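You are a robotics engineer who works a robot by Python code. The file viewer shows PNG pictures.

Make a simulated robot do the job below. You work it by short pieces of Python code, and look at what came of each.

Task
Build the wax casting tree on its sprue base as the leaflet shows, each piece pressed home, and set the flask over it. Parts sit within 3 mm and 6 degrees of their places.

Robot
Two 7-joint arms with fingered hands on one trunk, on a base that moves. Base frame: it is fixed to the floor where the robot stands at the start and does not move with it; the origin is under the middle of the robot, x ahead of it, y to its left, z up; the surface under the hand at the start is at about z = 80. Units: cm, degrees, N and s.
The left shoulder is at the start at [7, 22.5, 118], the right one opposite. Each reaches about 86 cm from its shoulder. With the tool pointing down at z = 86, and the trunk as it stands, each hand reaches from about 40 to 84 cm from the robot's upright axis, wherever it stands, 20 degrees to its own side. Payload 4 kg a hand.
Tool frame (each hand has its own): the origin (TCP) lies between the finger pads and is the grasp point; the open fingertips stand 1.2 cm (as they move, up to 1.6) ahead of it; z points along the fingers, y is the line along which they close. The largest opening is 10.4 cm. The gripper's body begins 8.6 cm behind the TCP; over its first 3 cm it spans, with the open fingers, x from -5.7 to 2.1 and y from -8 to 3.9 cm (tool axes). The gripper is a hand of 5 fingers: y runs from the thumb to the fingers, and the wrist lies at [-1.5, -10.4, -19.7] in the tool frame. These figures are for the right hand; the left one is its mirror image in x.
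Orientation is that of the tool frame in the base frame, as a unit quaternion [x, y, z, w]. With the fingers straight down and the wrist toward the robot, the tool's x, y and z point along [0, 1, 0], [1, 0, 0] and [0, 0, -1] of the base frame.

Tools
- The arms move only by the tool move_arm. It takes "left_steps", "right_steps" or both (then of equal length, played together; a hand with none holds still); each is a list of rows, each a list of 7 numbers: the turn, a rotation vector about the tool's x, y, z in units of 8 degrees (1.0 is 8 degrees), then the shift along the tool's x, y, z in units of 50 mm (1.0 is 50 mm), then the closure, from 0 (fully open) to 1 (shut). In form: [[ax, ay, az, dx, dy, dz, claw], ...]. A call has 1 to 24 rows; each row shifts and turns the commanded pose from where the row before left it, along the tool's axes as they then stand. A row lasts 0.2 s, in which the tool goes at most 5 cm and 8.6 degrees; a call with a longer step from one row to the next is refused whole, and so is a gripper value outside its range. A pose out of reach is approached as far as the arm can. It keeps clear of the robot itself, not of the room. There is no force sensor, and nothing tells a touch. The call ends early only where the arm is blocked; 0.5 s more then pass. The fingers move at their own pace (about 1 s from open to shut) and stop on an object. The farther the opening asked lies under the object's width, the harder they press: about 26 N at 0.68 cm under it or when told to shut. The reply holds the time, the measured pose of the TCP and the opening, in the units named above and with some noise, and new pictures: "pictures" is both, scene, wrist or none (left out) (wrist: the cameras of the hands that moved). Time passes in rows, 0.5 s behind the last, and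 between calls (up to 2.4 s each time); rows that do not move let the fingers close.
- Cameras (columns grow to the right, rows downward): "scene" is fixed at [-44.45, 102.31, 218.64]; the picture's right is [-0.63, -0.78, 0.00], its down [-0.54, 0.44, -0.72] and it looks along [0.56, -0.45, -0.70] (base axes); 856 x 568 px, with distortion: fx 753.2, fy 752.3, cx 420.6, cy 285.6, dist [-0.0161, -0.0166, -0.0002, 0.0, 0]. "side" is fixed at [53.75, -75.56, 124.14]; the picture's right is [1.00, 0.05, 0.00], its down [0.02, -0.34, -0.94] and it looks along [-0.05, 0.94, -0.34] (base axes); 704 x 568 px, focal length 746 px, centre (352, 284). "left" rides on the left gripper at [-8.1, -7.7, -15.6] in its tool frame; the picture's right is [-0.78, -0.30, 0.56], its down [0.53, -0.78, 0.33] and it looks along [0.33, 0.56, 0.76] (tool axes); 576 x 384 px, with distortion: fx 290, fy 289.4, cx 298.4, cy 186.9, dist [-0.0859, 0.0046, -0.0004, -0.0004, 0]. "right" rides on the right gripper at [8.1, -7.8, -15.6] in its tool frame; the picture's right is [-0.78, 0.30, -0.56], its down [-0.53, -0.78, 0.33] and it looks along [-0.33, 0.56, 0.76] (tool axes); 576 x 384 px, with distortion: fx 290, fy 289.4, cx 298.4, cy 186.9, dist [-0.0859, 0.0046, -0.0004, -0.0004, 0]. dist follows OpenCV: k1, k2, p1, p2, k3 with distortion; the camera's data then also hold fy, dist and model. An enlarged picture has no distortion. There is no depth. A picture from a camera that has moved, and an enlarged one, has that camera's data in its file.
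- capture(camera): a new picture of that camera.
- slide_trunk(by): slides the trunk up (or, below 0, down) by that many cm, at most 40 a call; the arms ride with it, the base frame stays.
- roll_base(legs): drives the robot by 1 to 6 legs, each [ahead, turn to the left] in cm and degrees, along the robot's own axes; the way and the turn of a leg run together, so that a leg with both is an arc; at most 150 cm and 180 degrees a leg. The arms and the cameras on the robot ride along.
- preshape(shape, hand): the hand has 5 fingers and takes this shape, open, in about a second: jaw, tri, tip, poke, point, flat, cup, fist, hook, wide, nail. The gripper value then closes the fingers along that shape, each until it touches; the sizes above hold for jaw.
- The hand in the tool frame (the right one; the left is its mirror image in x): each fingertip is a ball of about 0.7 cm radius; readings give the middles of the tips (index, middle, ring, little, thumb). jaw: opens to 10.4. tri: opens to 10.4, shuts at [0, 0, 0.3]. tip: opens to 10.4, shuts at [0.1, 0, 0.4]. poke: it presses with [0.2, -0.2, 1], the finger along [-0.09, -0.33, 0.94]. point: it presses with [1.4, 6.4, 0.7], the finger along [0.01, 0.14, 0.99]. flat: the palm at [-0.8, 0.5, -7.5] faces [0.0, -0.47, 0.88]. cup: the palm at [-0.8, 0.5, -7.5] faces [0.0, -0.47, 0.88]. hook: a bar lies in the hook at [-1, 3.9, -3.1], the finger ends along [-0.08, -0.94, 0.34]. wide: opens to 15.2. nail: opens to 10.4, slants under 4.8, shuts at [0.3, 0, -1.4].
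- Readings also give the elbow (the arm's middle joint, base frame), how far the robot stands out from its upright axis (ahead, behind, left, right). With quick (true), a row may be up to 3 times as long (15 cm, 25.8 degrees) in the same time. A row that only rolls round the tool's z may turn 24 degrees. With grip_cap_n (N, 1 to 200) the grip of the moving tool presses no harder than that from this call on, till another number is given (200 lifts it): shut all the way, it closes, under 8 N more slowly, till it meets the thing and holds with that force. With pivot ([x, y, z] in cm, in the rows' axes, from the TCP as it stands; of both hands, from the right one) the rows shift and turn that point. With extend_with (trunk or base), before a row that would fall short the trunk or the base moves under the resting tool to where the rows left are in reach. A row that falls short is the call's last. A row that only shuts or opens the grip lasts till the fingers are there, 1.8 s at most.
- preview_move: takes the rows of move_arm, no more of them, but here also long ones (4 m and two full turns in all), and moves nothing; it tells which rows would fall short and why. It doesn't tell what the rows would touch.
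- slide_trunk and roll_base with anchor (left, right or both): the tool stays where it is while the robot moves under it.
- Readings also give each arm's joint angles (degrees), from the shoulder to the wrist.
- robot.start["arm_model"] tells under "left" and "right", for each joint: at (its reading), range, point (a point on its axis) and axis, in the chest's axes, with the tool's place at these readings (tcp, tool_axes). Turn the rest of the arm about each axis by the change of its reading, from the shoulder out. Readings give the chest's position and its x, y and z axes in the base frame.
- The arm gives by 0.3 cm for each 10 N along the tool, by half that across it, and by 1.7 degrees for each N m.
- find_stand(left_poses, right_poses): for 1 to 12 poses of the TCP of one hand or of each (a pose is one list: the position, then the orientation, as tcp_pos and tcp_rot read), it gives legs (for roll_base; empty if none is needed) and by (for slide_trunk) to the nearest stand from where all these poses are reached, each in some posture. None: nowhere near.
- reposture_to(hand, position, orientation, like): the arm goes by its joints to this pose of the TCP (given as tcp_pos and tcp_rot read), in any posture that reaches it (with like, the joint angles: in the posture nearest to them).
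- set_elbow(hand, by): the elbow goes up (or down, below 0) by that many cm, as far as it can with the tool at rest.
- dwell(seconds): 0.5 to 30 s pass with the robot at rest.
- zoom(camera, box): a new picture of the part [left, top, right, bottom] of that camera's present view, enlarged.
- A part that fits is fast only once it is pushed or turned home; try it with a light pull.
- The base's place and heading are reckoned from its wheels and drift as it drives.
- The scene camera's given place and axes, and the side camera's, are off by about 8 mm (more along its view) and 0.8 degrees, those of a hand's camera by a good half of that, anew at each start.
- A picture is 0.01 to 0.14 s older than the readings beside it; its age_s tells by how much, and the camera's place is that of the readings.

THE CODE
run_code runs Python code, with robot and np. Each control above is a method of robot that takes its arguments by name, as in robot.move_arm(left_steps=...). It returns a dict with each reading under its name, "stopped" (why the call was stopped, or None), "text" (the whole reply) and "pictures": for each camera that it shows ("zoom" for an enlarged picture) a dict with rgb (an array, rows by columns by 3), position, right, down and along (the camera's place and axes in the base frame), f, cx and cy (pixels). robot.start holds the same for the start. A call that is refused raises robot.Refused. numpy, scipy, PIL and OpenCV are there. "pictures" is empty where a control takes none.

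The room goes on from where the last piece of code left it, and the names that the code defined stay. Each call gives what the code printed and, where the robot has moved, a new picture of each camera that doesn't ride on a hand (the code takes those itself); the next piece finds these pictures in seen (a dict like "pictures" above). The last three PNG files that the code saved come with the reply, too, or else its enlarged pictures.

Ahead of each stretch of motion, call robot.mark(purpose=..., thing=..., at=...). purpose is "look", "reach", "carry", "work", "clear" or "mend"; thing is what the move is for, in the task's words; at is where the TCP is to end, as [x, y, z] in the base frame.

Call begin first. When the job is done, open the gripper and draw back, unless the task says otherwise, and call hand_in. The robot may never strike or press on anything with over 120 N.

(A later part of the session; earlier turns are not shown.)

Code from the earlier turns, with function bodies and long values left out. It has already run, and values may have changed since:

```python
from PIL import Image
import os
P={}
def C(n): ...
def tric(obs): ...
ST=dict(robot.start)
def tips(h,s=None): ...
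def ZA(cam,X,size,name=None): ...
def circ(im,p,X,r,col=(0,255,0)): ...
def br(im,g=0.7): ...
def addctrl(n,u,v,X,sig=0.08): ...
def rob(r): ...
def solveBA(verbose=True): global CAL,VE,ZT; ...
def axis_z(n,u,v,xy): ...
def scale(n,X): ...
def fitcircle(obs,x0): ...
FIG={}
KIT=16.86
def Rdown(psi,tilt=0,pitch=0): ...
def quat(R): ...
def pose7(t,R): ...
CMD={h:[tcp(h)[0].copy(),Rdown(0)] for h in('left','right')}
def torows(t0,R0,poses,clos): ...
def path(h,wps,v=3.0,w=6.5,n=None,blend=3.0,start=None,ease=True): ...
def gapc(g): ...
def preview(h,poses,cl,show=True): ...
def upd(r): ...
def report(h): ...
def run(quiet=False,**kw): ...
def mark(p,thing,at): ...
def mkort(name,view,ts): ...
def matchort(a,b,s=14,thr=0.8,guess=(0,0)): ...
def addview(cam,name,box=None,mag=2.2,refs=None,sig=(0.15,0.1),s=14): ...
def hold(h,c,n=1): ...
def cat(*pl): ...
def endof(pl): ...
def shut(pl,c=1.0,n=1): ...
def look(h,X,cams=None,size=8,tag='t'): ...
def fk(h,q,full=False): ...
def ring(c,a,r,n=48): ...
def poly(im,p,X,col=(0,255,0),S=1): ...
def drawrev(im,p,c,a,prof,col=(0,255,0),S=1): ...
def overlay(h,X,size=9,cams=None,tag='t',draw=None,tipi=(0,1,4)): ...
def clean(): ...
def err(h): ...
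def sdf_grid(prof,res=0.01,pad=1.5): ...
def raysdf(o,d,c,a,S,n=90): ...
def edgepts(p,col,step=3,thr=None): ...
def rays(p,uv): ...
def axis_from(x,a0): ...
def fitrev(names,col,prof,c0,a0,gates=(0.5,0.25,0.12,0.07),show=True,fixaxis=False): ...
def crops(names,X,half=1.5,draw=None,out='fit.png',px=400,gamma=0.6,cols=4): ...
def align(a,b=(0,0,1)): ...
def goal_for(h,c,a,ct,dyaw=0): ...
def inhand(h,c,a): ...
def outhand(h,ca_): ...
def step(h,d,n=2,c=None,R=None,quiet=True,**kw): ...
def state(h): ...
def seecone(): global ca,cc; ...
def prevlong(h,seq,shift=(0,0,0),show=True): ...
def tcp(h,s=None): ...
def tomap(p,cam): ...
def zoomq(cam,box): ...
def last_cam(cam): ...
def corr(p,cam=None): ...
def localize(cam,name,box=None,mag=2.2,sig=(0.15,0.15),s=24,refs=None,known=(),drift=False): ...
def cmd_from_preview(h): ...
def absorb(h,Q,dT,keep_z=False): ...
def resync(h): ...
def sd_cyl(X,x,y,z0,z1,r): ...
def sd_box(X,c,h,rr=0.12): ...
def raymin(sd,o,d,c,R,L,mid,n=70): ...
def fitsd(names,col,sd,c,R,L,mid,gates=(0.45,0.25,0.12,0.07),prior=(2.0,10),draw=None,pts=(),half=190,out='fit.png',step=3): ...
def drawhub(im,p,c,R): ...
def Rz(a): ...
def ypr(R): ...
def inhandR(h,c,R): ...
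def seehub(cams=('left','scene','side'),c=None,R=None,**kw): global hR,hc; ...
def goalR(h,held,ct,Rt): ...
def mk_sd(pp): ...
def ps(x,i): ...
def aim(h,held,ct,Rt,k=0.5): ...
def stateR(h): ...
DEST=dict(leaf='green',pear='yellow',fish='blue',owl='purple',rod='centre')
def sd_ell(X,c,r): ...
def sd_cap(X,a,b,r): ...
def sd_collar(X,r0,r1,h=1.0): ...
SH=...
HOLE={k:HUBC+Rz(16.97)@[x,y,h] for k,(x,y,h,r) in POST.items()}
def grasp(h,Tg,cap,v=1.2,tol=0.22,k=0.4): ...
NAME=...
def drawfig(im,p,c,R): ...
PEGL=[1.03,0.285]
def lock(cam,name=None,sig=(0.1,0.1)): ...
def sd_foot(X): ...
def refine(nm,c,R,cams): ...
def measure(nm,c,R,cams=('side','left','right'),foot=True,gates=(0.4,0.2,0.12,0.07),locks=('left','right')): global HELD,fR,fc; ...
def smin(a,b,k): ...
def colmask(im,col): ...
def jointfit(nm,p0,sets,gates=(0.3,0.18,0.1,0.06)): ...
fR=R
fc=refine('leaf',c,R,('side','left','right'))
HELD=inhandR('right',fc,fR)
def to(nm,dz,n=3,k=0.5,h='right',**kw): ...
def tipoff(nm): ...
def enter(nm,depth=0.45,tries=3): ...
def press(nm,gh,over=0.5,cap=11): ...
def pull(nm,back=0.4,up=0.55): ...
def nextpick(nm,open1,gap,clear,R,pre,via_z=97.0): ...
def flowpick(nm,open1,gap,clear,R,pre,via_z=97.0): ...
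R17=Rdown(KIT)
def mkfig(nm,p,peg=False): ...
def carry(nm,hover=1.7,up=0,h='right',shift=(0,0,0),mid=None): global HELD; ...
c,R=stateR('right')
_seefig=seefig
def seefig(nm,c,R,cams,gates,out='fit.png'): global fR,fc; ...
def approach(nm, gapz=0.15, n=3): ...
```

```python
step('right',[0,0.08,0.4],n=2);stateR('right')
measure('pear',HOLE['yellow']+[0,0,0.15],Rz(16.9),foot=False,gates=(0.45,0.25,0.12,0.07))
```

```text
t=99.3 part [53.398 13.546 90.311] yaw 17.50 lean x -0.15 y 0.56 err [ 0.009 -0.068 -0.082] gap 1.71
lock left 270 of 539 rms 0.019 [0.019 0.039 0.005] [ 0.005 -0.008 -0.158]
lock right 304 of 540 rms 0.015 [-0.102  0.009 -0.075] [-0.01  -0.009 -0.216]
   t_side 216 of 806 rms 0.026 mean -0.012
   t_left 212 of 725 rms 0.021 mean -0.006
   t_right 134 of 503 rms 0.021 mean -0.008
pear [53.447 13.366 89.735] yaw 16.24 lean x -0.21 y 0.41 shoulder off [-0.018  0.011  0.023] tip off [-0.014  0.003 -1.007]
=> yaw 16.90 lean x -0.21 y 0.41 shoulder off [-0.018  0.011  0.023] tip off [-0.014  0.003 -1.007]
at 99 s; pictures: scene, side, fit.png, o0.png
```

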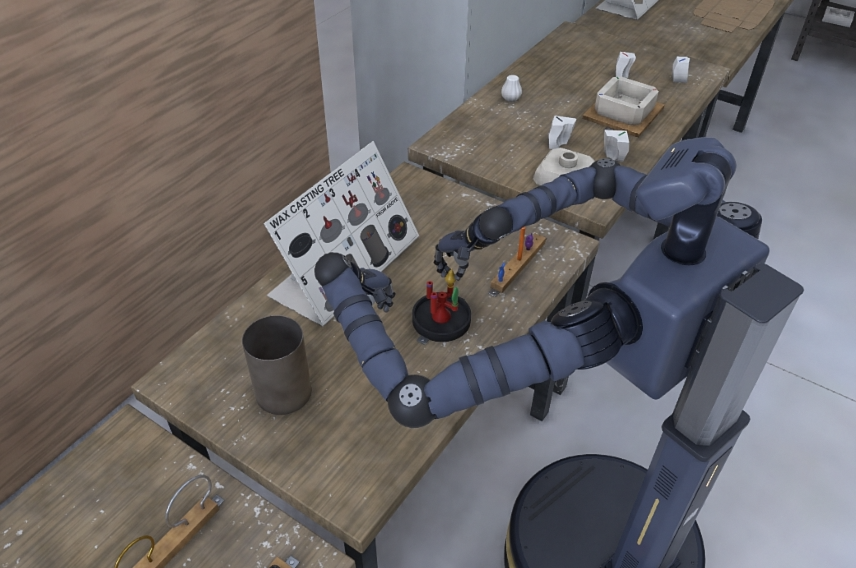

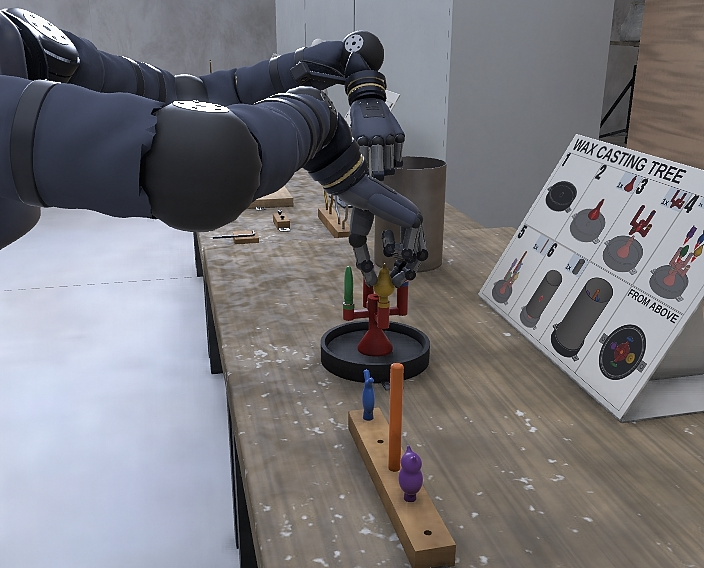

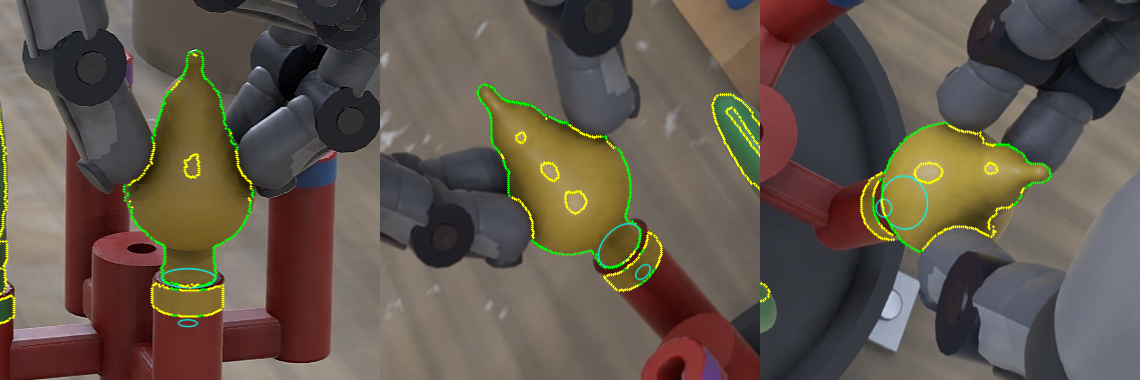

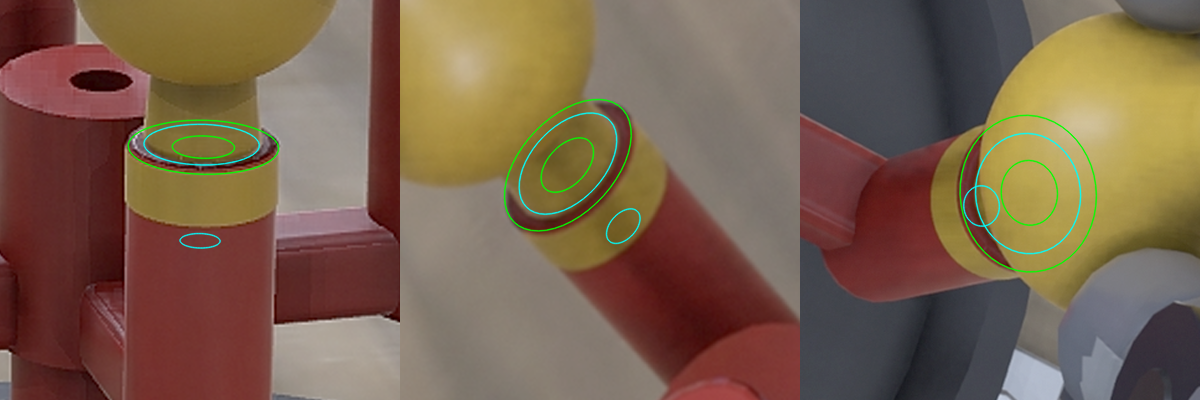

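```python
r=flowpick('fish',3.8,2.8,3.8,R17,6.9,via_z=96.0)
localize('right','D5')
for cam in ('side','scene','right','left'):ZA(cam,FIG['fish']+[0,0,2.5],8,'f2_fish_'+cam)
lock('left')
SH['fish'],po=jointfit('fish',SH['fish'],[(['f2_fish_side','f2_fish_scene','f2_fish_right','f_fish_right','s_rack1','c_rack'],FIG['fish'],Rz(KIT),False,False)])
FIG['fish']=po[0][0]
c,R=fitsd(['f2_fish_side','f2_fish_scene','f2_fish_right','f2_fish_left'],'blue',mkfig('fish',SH['fish']),FIG['fish'],Rz(KIT),3.2,[0,0,2.5],gates=(0.15,0.07));print(c,ypr(R))
Tg=FIG['fish']+[0,0,2.45+0.38]+0.08*R17[:,1]-0.03*R17[:,0]
ok=grasp('right',Tg,7)
if ok:
    for cam in ('side','right'):ZA(cam,FIG['fish']+[0,0,2.5],8,'g_'+cam)
    Image.fromarray(br(P['g_side']['rgb'])).save('o_side.png');Image.fromarray(br(P['g_right']['rgb'])).save('o_right.png')
```

```text
15
right t=103.5 tcp [52.168 -2.891 89.26 ] err [0.082 0.091 0.154] rot err [0.16  0.024 0.05 ] gap 2.81 stopped None
   joints [76.9, 31.2, -91.2, 110.8, -137.9, 71.6, -109.5] elbow [35.3, -37.61, 111.26] chest [-0.07, -0.04, 117.97]
   tips [[0.85, 2.11, 0.33], [-0.88, 2.06, 0.41], [-2.52, -0.71, -5.66], [-3.68, -0.85, -6.15], [0.05, -2.15, 0.28]]
D5 193 matches, rot [ 0.052  0.004 -0.023] TCP shift [-0.045 -0.06  -0.105] med res 0.004
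lock left 267 of 540 rms 0.017 [ 0.009 -0.011 -0.012] [ 0.015 -0.056 -0.229]
[0.564 0.491 2.408 0.609 1.119 1.795 4.037 0.99  5.129 0.294]
929 rms 0.017 [52.088 -2.977 82.201] yaw 16.86 lean x 0.03 y -0.19
   f2_fish_side 217 of 264 rms 0.018 mean 0.002
   f2_fish_scene 83 of 140 rms 0.020 mean -0.002
   f2_fish_right 148 of 187 rms 0.013 mean -0.003
   f2_fish_left 106 of 120 rms 0.027 mean 0.002
[52.093 -2.973 82.194] yaw 16.93 lean x 0.01 y -0.31
miss [-0.055  0.112  0.029] tool [ 0.123 -0.02  -0.029]
right t=106.5 tcp [52.128 -2.88  85.03 ] err [-0.013  0.138  0.06 ] rot err [0.16  0.024 0.05 ] gap 0.52 stopped None
   joints [72.8, 30.6, -93.6, 108.3, -143.2, 68.3, -108.1] elbow [35.29, -37.66, 109.18] chest [-0.07, -0.06, 117.97]
   tips [[0.89, 1.01, 0.44], [-0.87, 0.9, 0.53], [-2.57, -0.69, -5.72], [-3.62, -0.85, -6.41], [0.13, -1.19, 0.34]]
at 107 s; pictures: scene, side, fit.png, o_side.png, o_right.png
```

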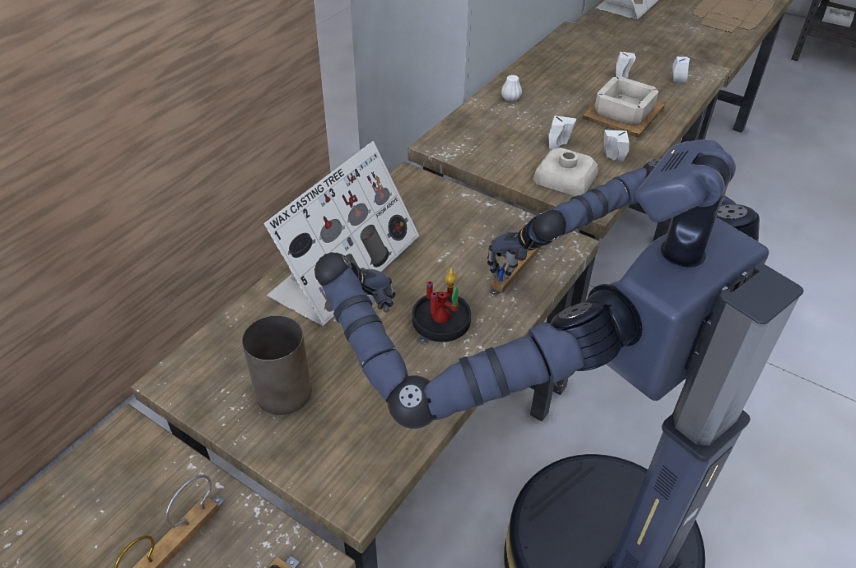

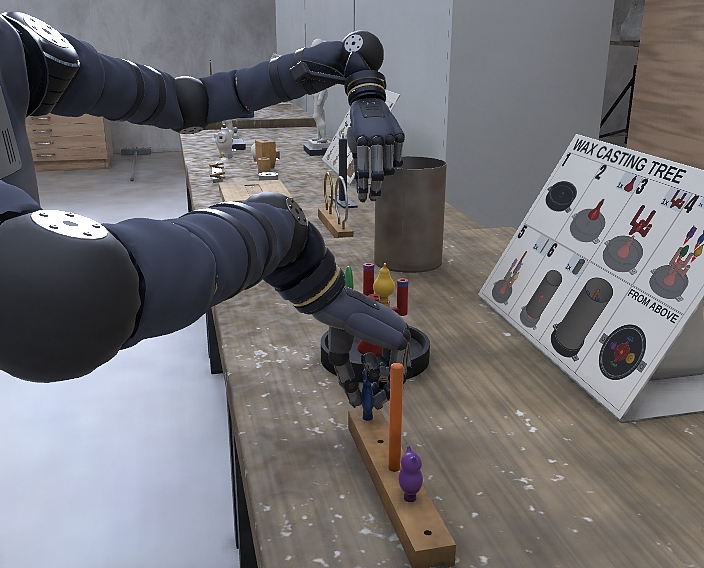

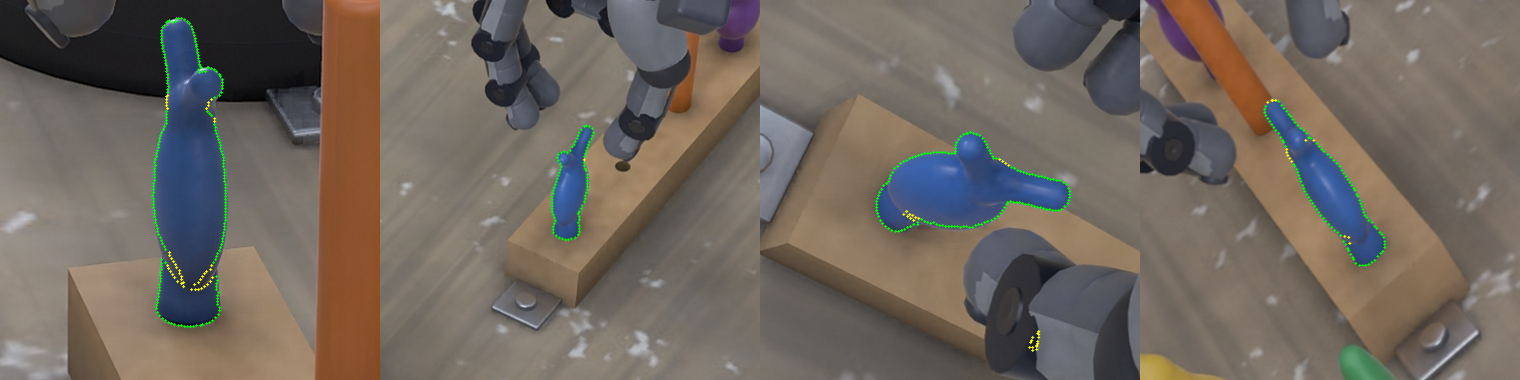

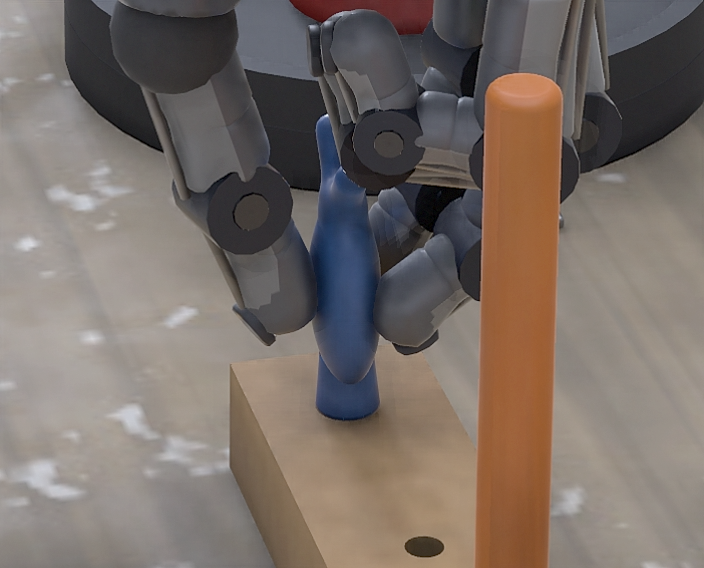

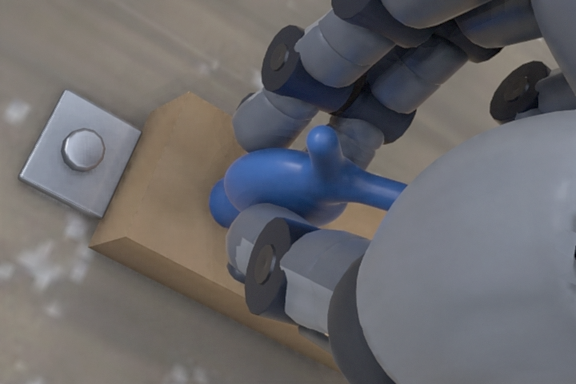

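```python
r=carry('fish',up=14.6,shift=np.array([-0.05,0.03,0]))
c,R=stateR('right')
measure('fish',c,R)
```

```text
21
right t=110.9 tcp [56.043 18.078 95.62 ] err [0.036 0.05  0.079] rot err [ 0.   -0.   -0.04] gap 0.58 stopped None
   joints [86.0, -6.0, -89.5, 74.3, -128.1, 74.4, -111.2] elbow [39.54, -16.75, 115.63] chest [-0.07, -0.04, 117.97]
   tips [[0.89, 1.01, 0.44], [-0.86, 0.94, 0.44], [-2.5, -0.47, -6.38], [-3.74, -0.65, -6.96], [-0.02, -1.19, 0.21]]
t=110.9 part [55.953 18.011 92.791] yaw 16.86 lean x 0.00 y 0.00 err [0.036 0.05  0.079] gap 0.58
lock left 271 of 539 rms 0.019 [ 0.371 -0.002  0.03 ] [-0.007 -0.246 -0.054]
lock right 279 of 510 rms 0.014 [-0.016 -0.009 -0.282] [ 0.088 -0.085 -0.071]
   t_side 231 of 450 rms 0.035 mean -0.000
   t_left 231 of 372 rms 0.027 mean -0.011
   t_right 196 of 525 rms 0.028 mean -0.004
fish [55.887 17.927 92.852] yaw 10.82 lean x 0.19 y -1.15 shoulder off [-0.03  -0.034  1.84 ] tip off [-0.034 -0.013  0.811]
  foot fit [64, 61, 75] 194 rms 0.024 shift [-0.01   0.008  0.102]
=> yaw 10.82 lean x 0.19 y -1.15 shoulder off [-0.04  -0.026  1.943] tip off [-0.044 -0.006  0.913]
at 111 s; pictures: scene, side, fit.png, o0.png
```

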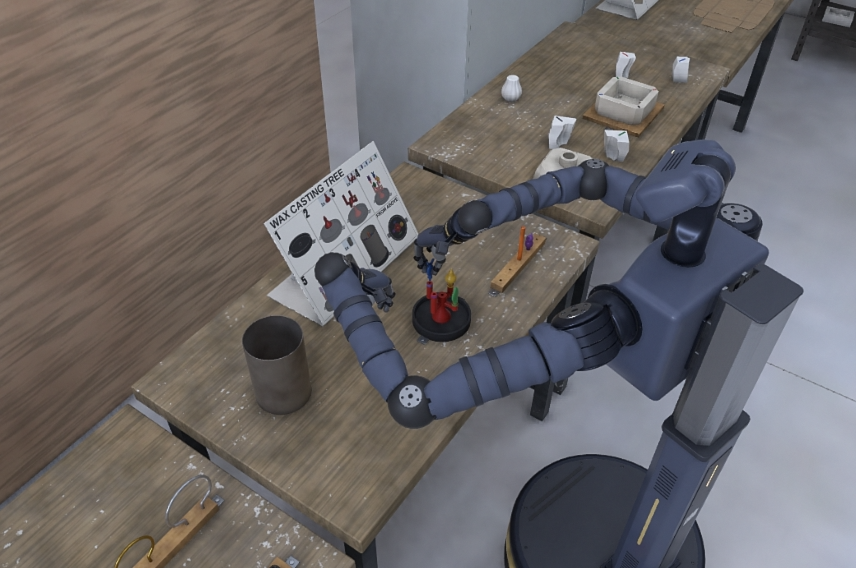

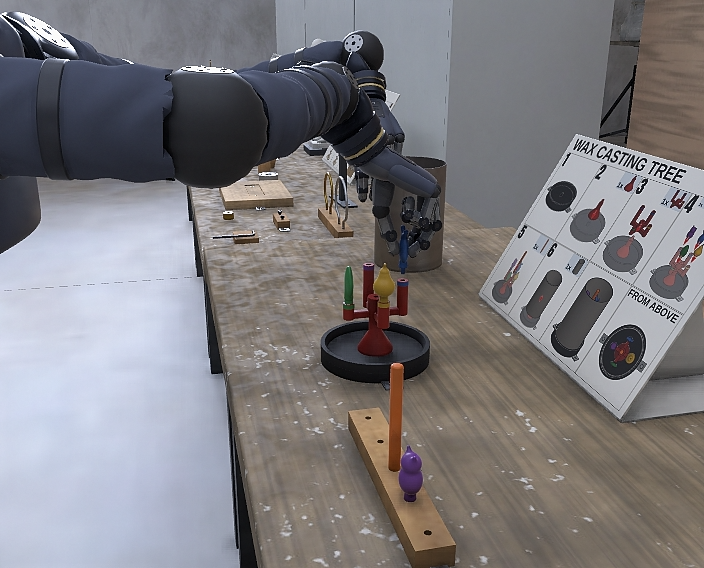

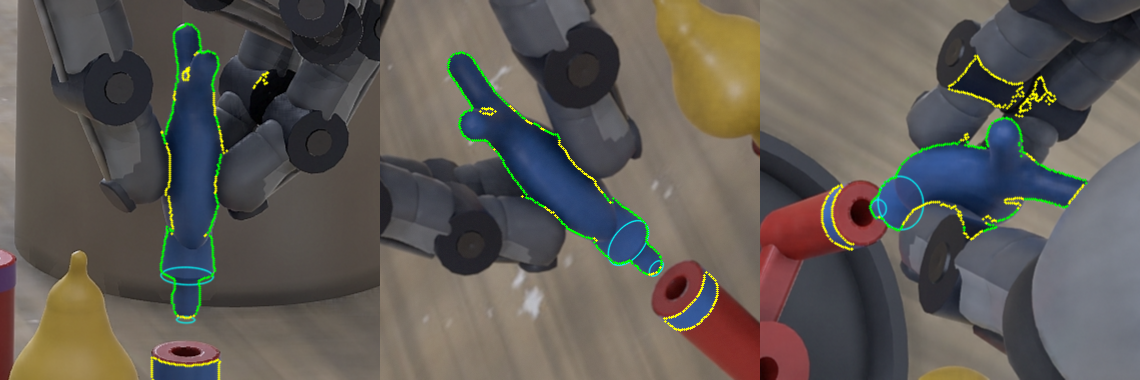

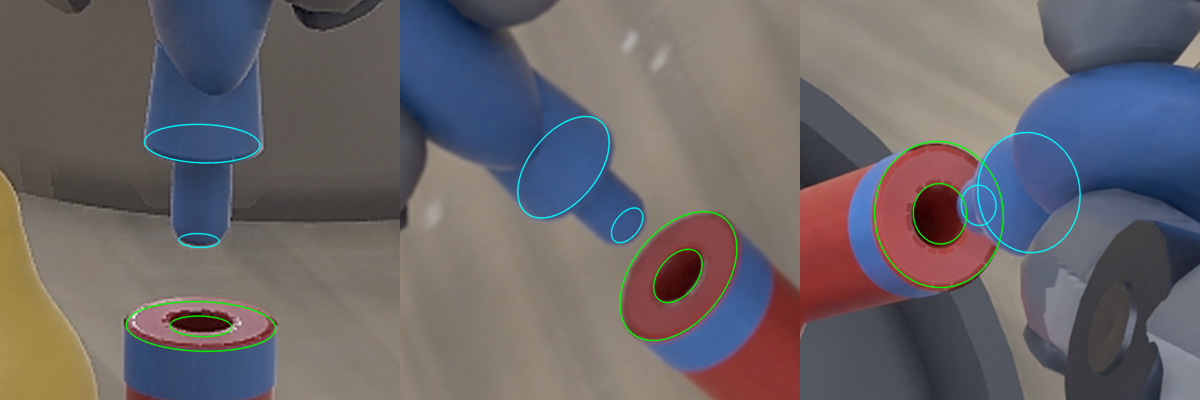

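```python
approach('fish',gapz=0.27)
print(enter('fish'))
```

```text
t=111.9 part [55.995 17.889 92.317] yaw 16.73 lean x 0.05 y -0.27 err [ 0.105 -0.051  0.061] gap 0.58
lock left 260 of 540 rms 0.019 [-0.015 -0.004 -0.012] [-0.001 -0.047 -0.221]
lock right 279 of 514 rms 0.014 [-0.191  0.002 -0.087] [ 0.099 -0.03  -0.105]
   t_side 250 of 413 rms 0.035 mean 0.002
   t_left 227 of 375 rms 0.028 mean -0.009
   t_right 189 of 472 rms 0.028 mean -0.007
fish [55.984 18.037 92.198] yaw 16.76 lean x 0.30 y -0.24 shoulder off [0.067 0.076 1.186] tip off [0.061 0.08  0.156]
  foot fit [64, 59, 76] 195 rms 0.026 shift [-0.001 -0.     0.1  ]
=> yaw 16.76 lean x 0.30 y -0.24 shoulder off [0.065 0.075 1.286] tip off [0.06  0.08  0.256]
lock left 263 of 544 rms 0.019 [ 0.022  0.017 -0.009] [ 0.009 -0.06  -0.2  ]
lock right 281 of 520 rms 0.016 [-0.024 -0.005 -0.161] [ 0.083 -0.123 -0.168]
   t_side 260 of 434 rms 0.034 mean 0.002
   t_left 233 of 368 rms 0.029 mean -0.009
   t_right 198 of 480 rms 0.029 mean -0.007
fish [55.881 17.971 92.023] yaw 16.73 lean x 0.22 y -0.33 shoulder off [-0.036  0.01   1.011] tip off [-0.04   0.016 -0.019]
  foot fit [72, 59, 78] 197 rms 0.026 shift [-0.003  0.004  0.09 ]
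=> yaw 16.73 lean x 0.22 y -0.33 shoulder off [-0.039  0.014  1.101] tip off [-0.043  0.02   0.071]
t=113.9 part [55.758 18.046 91.583] yaw 16.57 lean x 0.22 y -0.33 err [-0.082  0.111  0.088] gap 0.51
lock left 253 of 528 rms 0.018 [0.034 0.006 0.018] [ 0.007 -0.09  -0.214]
lock right 277 of 523 rms 0.015 [-0.006 -0.007 -0.112] [ 0.108 -0.132 -0.157]
   t_side 241 of 431 rms 0.035 mean 0.000
   t_left 226 of 347 rms 0.028 mean -0.006
   t_right 188 of 475 rms 0.025 mean -0.005
fish [55.897 18.009 91.51 ] yaw 15.93 lean x -0.87 y 0.30 shoulder off [-0.02   0.048  0.498] tip off [-0.005  0.043 -0.532]
  foot fit [58, 61, 60] 137 rms 0.019 shift [-0.007  0.006  0.055]
=> yaw 15.93 lean x -0.87 y 0.30 shoulder off [-0.028  0.054  0.553] tip off [-0.012  0.048 -0.477]
True
at 114 s; pictures: scene, side, fit.png, o0.png
```

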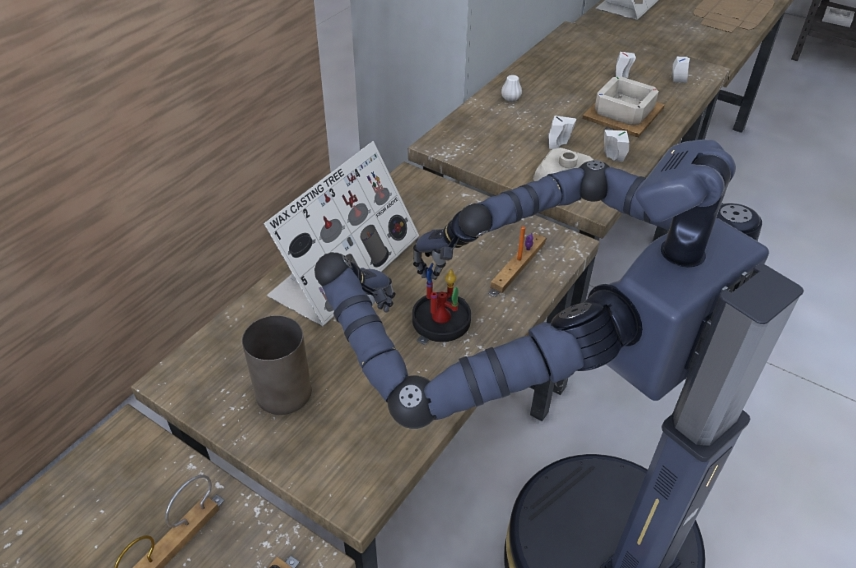

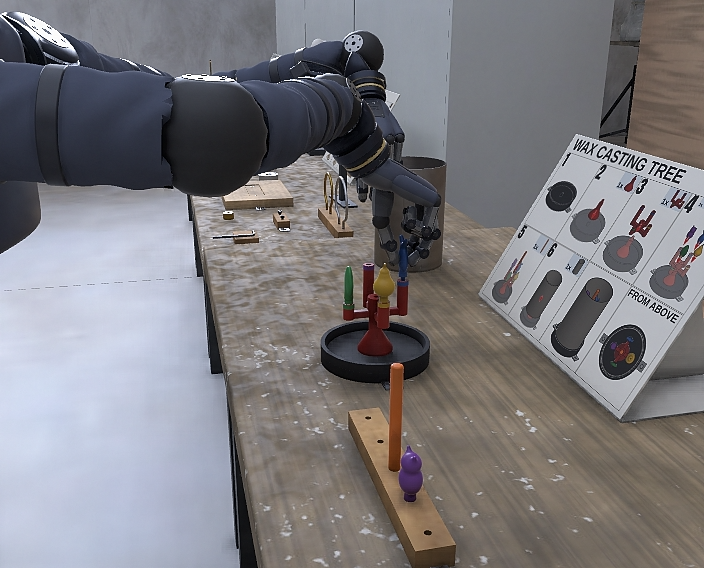

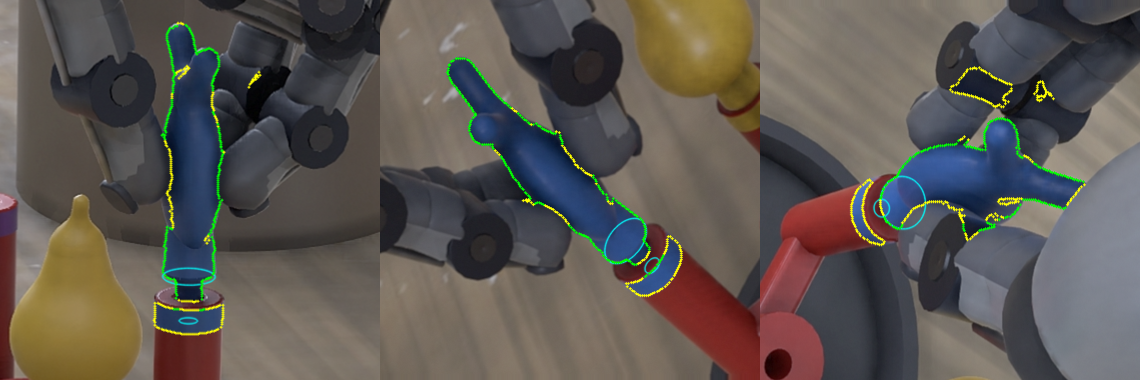

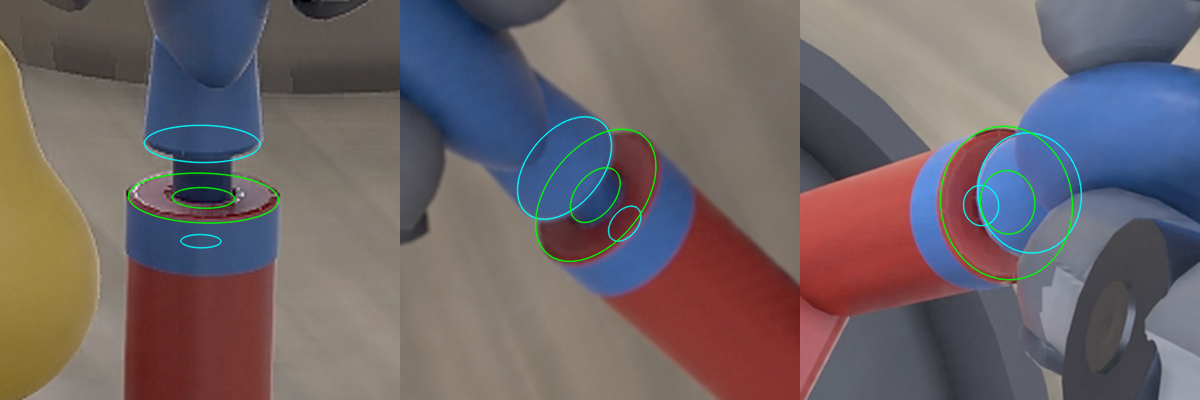

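```python
def press(nm,gh,over=0.5,cap=11,dyaw=0):
    o=fc+gh*fR[:,2]-HOLE[DEST[nm]];dz=(fc-HOLE[DEST[nm]])[2]
    mark('work',NAME[nm],tcp('right')[0]-[0,0,dz])
    t0,R0=CMD['right'];d=np.array([-0.9*o[0],-0.9*o[1],0]);R1=Rz(dyaw)@R0
    a=path('right',[(t0+d+[0,0,-0.15],R1,None)],n=1,ease=False)
    b=path('right',[(t0+d+[0,0,-dz-over],None,None)],n=5,ease=False,start=endof(a))
    run(right=cat(a,b),quiet=True,grip_cap_n=cap);stateR('right');print(ST['right_fingertips'])
    measure(nm,HOLE[DEST[nm]]+[0,0,0.05],Rz(16.9),foot=False,gates=(0.35,0.15,0.07))
def pull(nm,up=0.6):
    back=max(0,err('right')[2])
    step('right',[0,0,back],n=2)
    z0=tcp('right')[0][2]
    step('right',[0,0,up],n=3,grip_cap_n=2);stateR('right');print('hand rose',tcp('right')[0][2]-z0)
    measure(nm,HOLE[DEST[nm]]+[0,0,0.15],Rz(16.9),foot=False,gates=(0.45,0.25,0.12,0.07))
press('fish',2.45,cap=10,dyaw=1.8)
os.replace('o0.png','o_press.png')
yaw=np.degrees(np.arctan2(fR[1,0],fR[0,0]))
if abs((fc-HOLE['blue'])[2])<0.1 and abs(yaw-16.9)<3.5:
    pull('fish',0.65)
```

```text
t=115.4 part [56.052 18.015 90.865] yaw 17.84 lean x -1.03 y 0.24 err [0.01  0.171 0.44 ] gap 0.51
[[0.82, 0.97, 0.43], [-0.92, 0.69, 0.41], [-2.53, -0.33, -6.51], [-3.61, -0.51, -7.03], [0.15, -1.14, 0.32]]
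lock left 253 of 549 rms 0.019 [ 0.038 -0.153  0.037] [ 0.009 -0.091 -0.201]
lock right 281 of 522 rms 0.015 [ 0.006 -0.009 -0.145] [-0.021 -0.112 -0.268]
   t_side 208 of 431 rms 0.035 mean -0.000
   t_left 216 of 351 rms 0.027 mean -0.005
   t_right 210 of 464 rms 0.026 mean -0.007
fish [55.932 17.966 90.926] yaw 14.12 lean x -0.07 y 0.14 shoulder off [ 0.015  0.004 -0.086] tip off [ 0.016  0.002 -1.116]
=> yaw 14.12 lean x -0.07 y 0.14 shoulder off [ 0.015  0.004 -0.086] tip off [ 0.016  0.002 -1.116]
t=117.2 part [55.978 17.935 91.487] yaw 14.02 lean x 0.21 y 0.36 err [ 0.069  0.151 -0.09 ] gap 0.42
hand rose 0.39000000000000057
lock left 250 of 532 rms 0.018 [0.027 0.022 0.017] [-0.028 -0.061 -0.169]
lock right 272 of 510 rms 0.016 [-0.015  0.091 -0.271] [-0.023 -0.207 -0.29 ]
   t_side 235 of 411 rms 0.033 mean 0.002
   t_left 227 of 335 rms 0.027 mean -0.006
   t_right 217 of 482 rms 0.023 mean -0.005
fish [55.907 17.965 90.965] yaw 14.06 lean x -0.16 y -0.00 shoulder off [-0.01   0.003 -0.047] tip off [-0.007  0.004 -1.077]
=> yaw 14.06 lean x -0.16 y -0.00 shoulder off [-0.01   0.003 -0.047] tip off [-0.007  0.004 -1.077]
at 117 s; pictures: scene, side, o_press.png, fit.png, o0.png
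```

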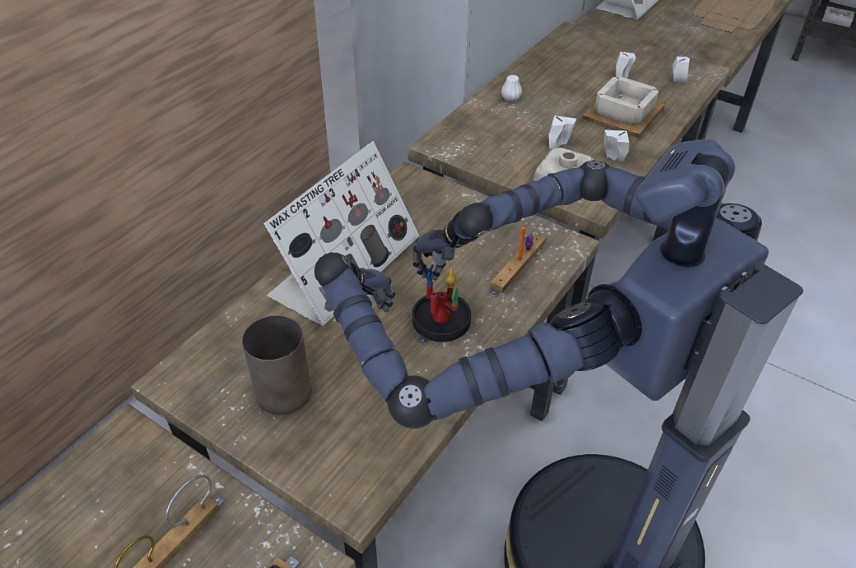

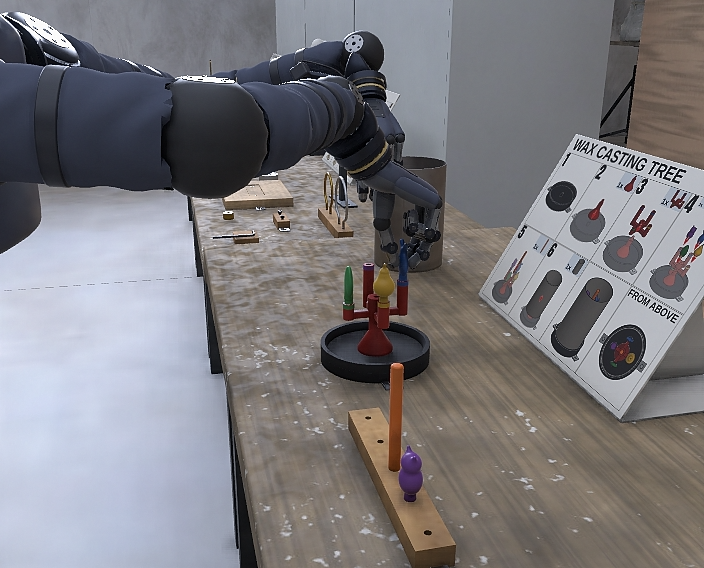

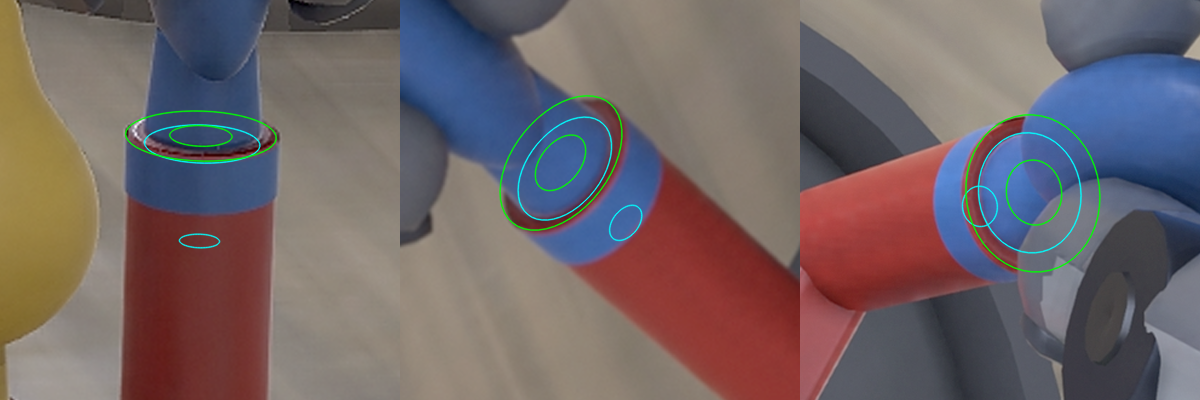

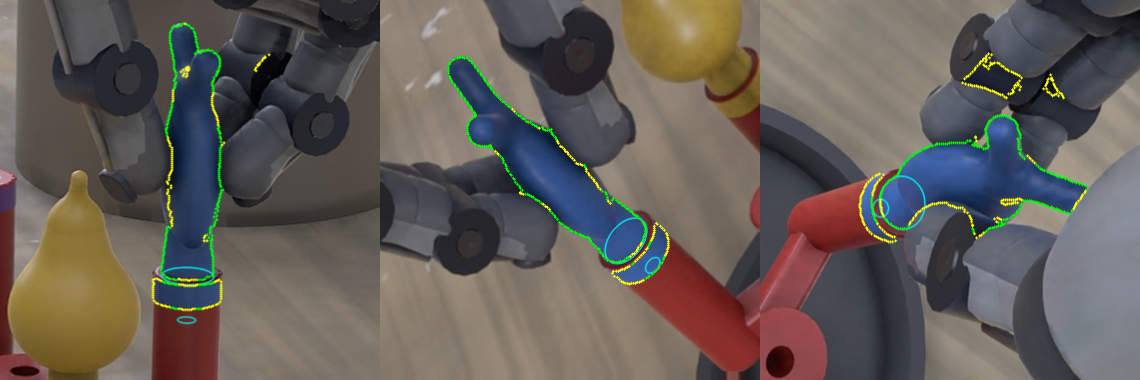

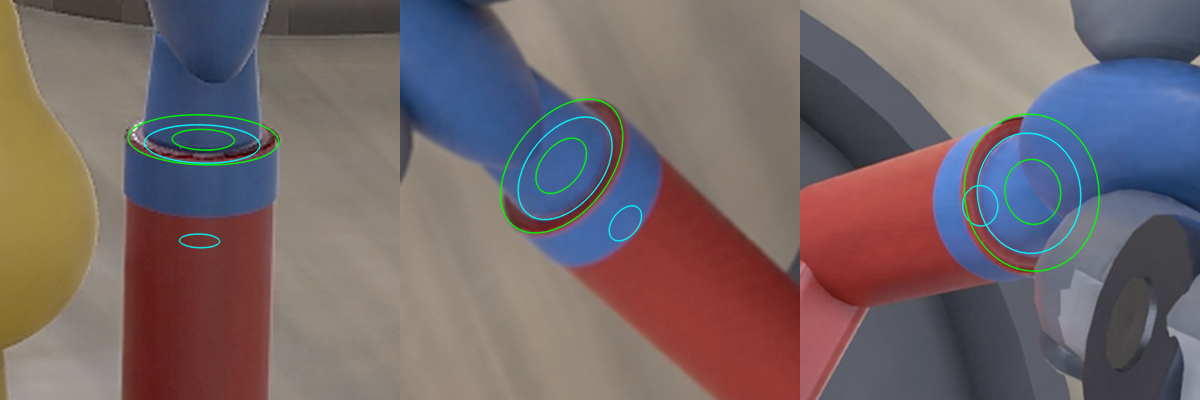

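```python
r=flowpick('owl',3.0,3.7,3.6,R17,6.8,via_z=97.5)
Q,dT=localize('right','D6')
Tg=FIG['owl']+[0,0,2.2+0.38]+0.08*R17[:,1]
ok=grasp('right',Tg-0.5*dT,7)
if ok:
    for cam in ('side','right'):ZA(cam,FIG['owl']+[0,0,2.5],8,'g_'+cam)
    Image.fromarray(br(P['g_side']['rgb'])).save('o_side.png');Image.fromarray(br(P['g_right']['rgb'])).save('o_right.png')
```

```text
22
right t=122.6 tcp [ 56.444 -17.344  89.17 ] err [ 0.058 -0.005  0.136] rot err [-0.068 -0.092 -0.042] gap 3.58 stopped None
   joints [77.2, 51.2, -89.7, 108.1, -128.9, 57.2, -128.9] elbow [29.06, -46.74, 113.0] chest [-0.28, -0.05, 117.9]
   tips [[0.91, 2.62, 0.34], [-0.88, 2.48, 0.46], [-2.47, -0.69, -5.62], [-3.57, -0.75, -6.18], [-0.01, -2.62, 0.29]]
D6 243 matches, rot [ 0.067  0.05  -0.072] TCP shift [-0.084 -0.081  0.052] med res 0.003
miss [ 0.07   0.011 -0.138] tool [-0.009  0.07   0.138]
right t=125.3 tcp [ 56.594 -17.244  84.64 ] err [ 0.113  0.029 -0.094] rot err [-0.068 -0.092 -0.042] gap 1.18 stopped None
   joints [72.4, 49.9, -91.1, 105.3, -134.4, 53.2, -126.9] elbow [29.05, -46.26, 110.93] chest [-0.29, -0.03, 117.9]
   tips [[0.96, 1.11, 0.37], [-0.9, 1.22, 0.42], [-2.47, -0.69, -5.62], [-3.57, -0.83, -6.26], [0.0, -1.77, 0.32]]
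at 125 s; pictures: scene, side, o_side.png, o_right.png
```

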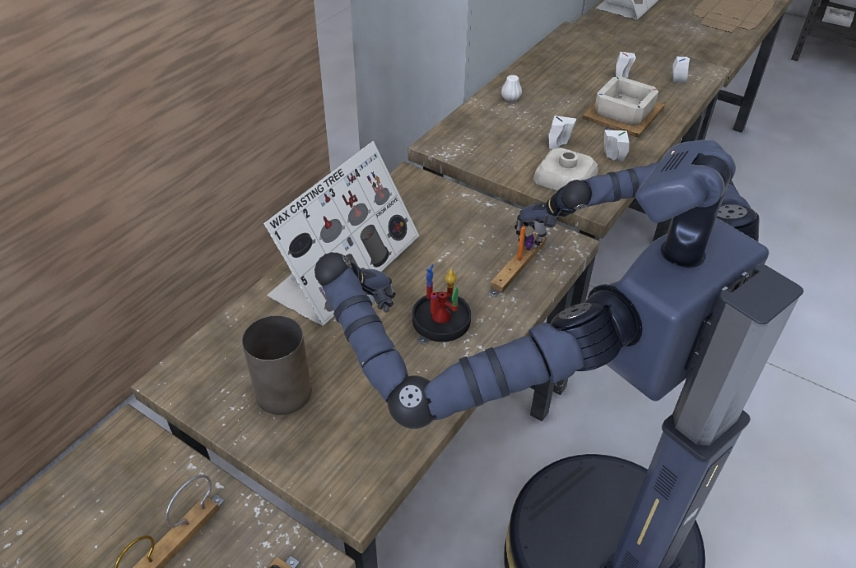

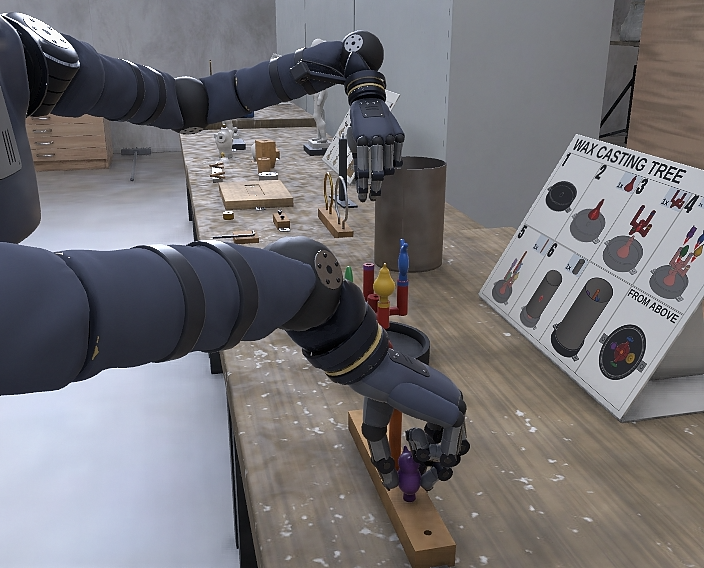

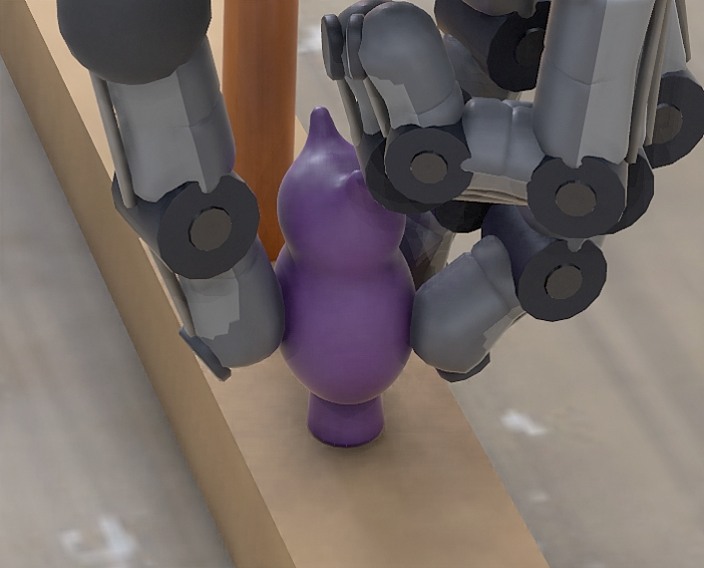

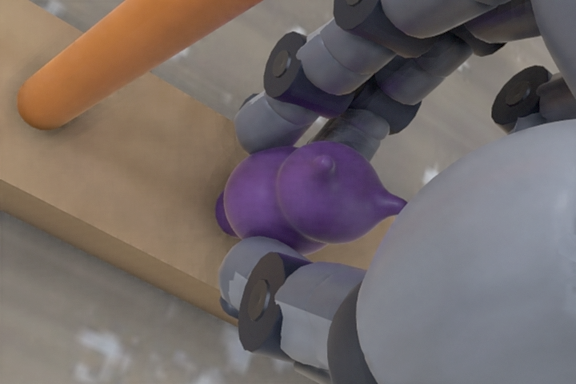

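```python
r=carry('owl',up=15.3,shift=np.array([0.0,0.0,0]))
c,R=stateR('right')
measure('owl',c,R)
```

```text
24
right t=130.4 tcp [51.56  20.641 96.35 ] err [ 0.042  0.133 -0.068] rot err [-0.024  0.16  -0.04 ] gap 1.1 stopped None
   joints [88.2, -9.6, -91.1, 78.1, -127.4, 78.2, -104.4] elbow [39.14, -14.8, 116.53] chest [-0.29, -0.02, 117.91]
   tips [[0.94, 1.05, 0.5], [-0.8, 1.22, 0.38], [-2.65, -0.52, -6.41], [-3.76, -0.57, -6.98], [0.02, -1.65, 0.31]]
t=130.4 part [51.346 20.545 93.945] yaw 16.86 lean x 0.16 y 0.02 err [ 0.042  0.133 -0.068] gap 1.1
lock left 231 of 509 rms 0.019 [ 0.004  0.011 -0.005] [-0.031 -0.05  -0.176]
lock right 160 of 379 rms 0.016 [-0.001  0.009 -0.006] [ 0.012 -0.22  -0.1  ]
   t_side 208 of 457 rms 0.031 mean 0.003
   t_left 208 of 506 rms 0.028 mean -0.008
   t_right 204 of 422 rms 0.031 mean -0.010
owl [51.587 20.418 93.79 ] yaw 16.14 lean x -1.22 y 1.52 shoulder off [0.277 0.005 1.478] tip off [ 0.299 -0.023  0.449]
  foot fit [68, 72, 75] 206 rms 0.022 shift [-0.002  0.002  0.037]
=> yaw 16.14 lean x -1.22 y 1.52 shoulder off [0.275 0.006 1.516] tip off [ 0.296 -0.021  0.486]
at 130 s; pictures: scene, side, fit.png, o0.png
```

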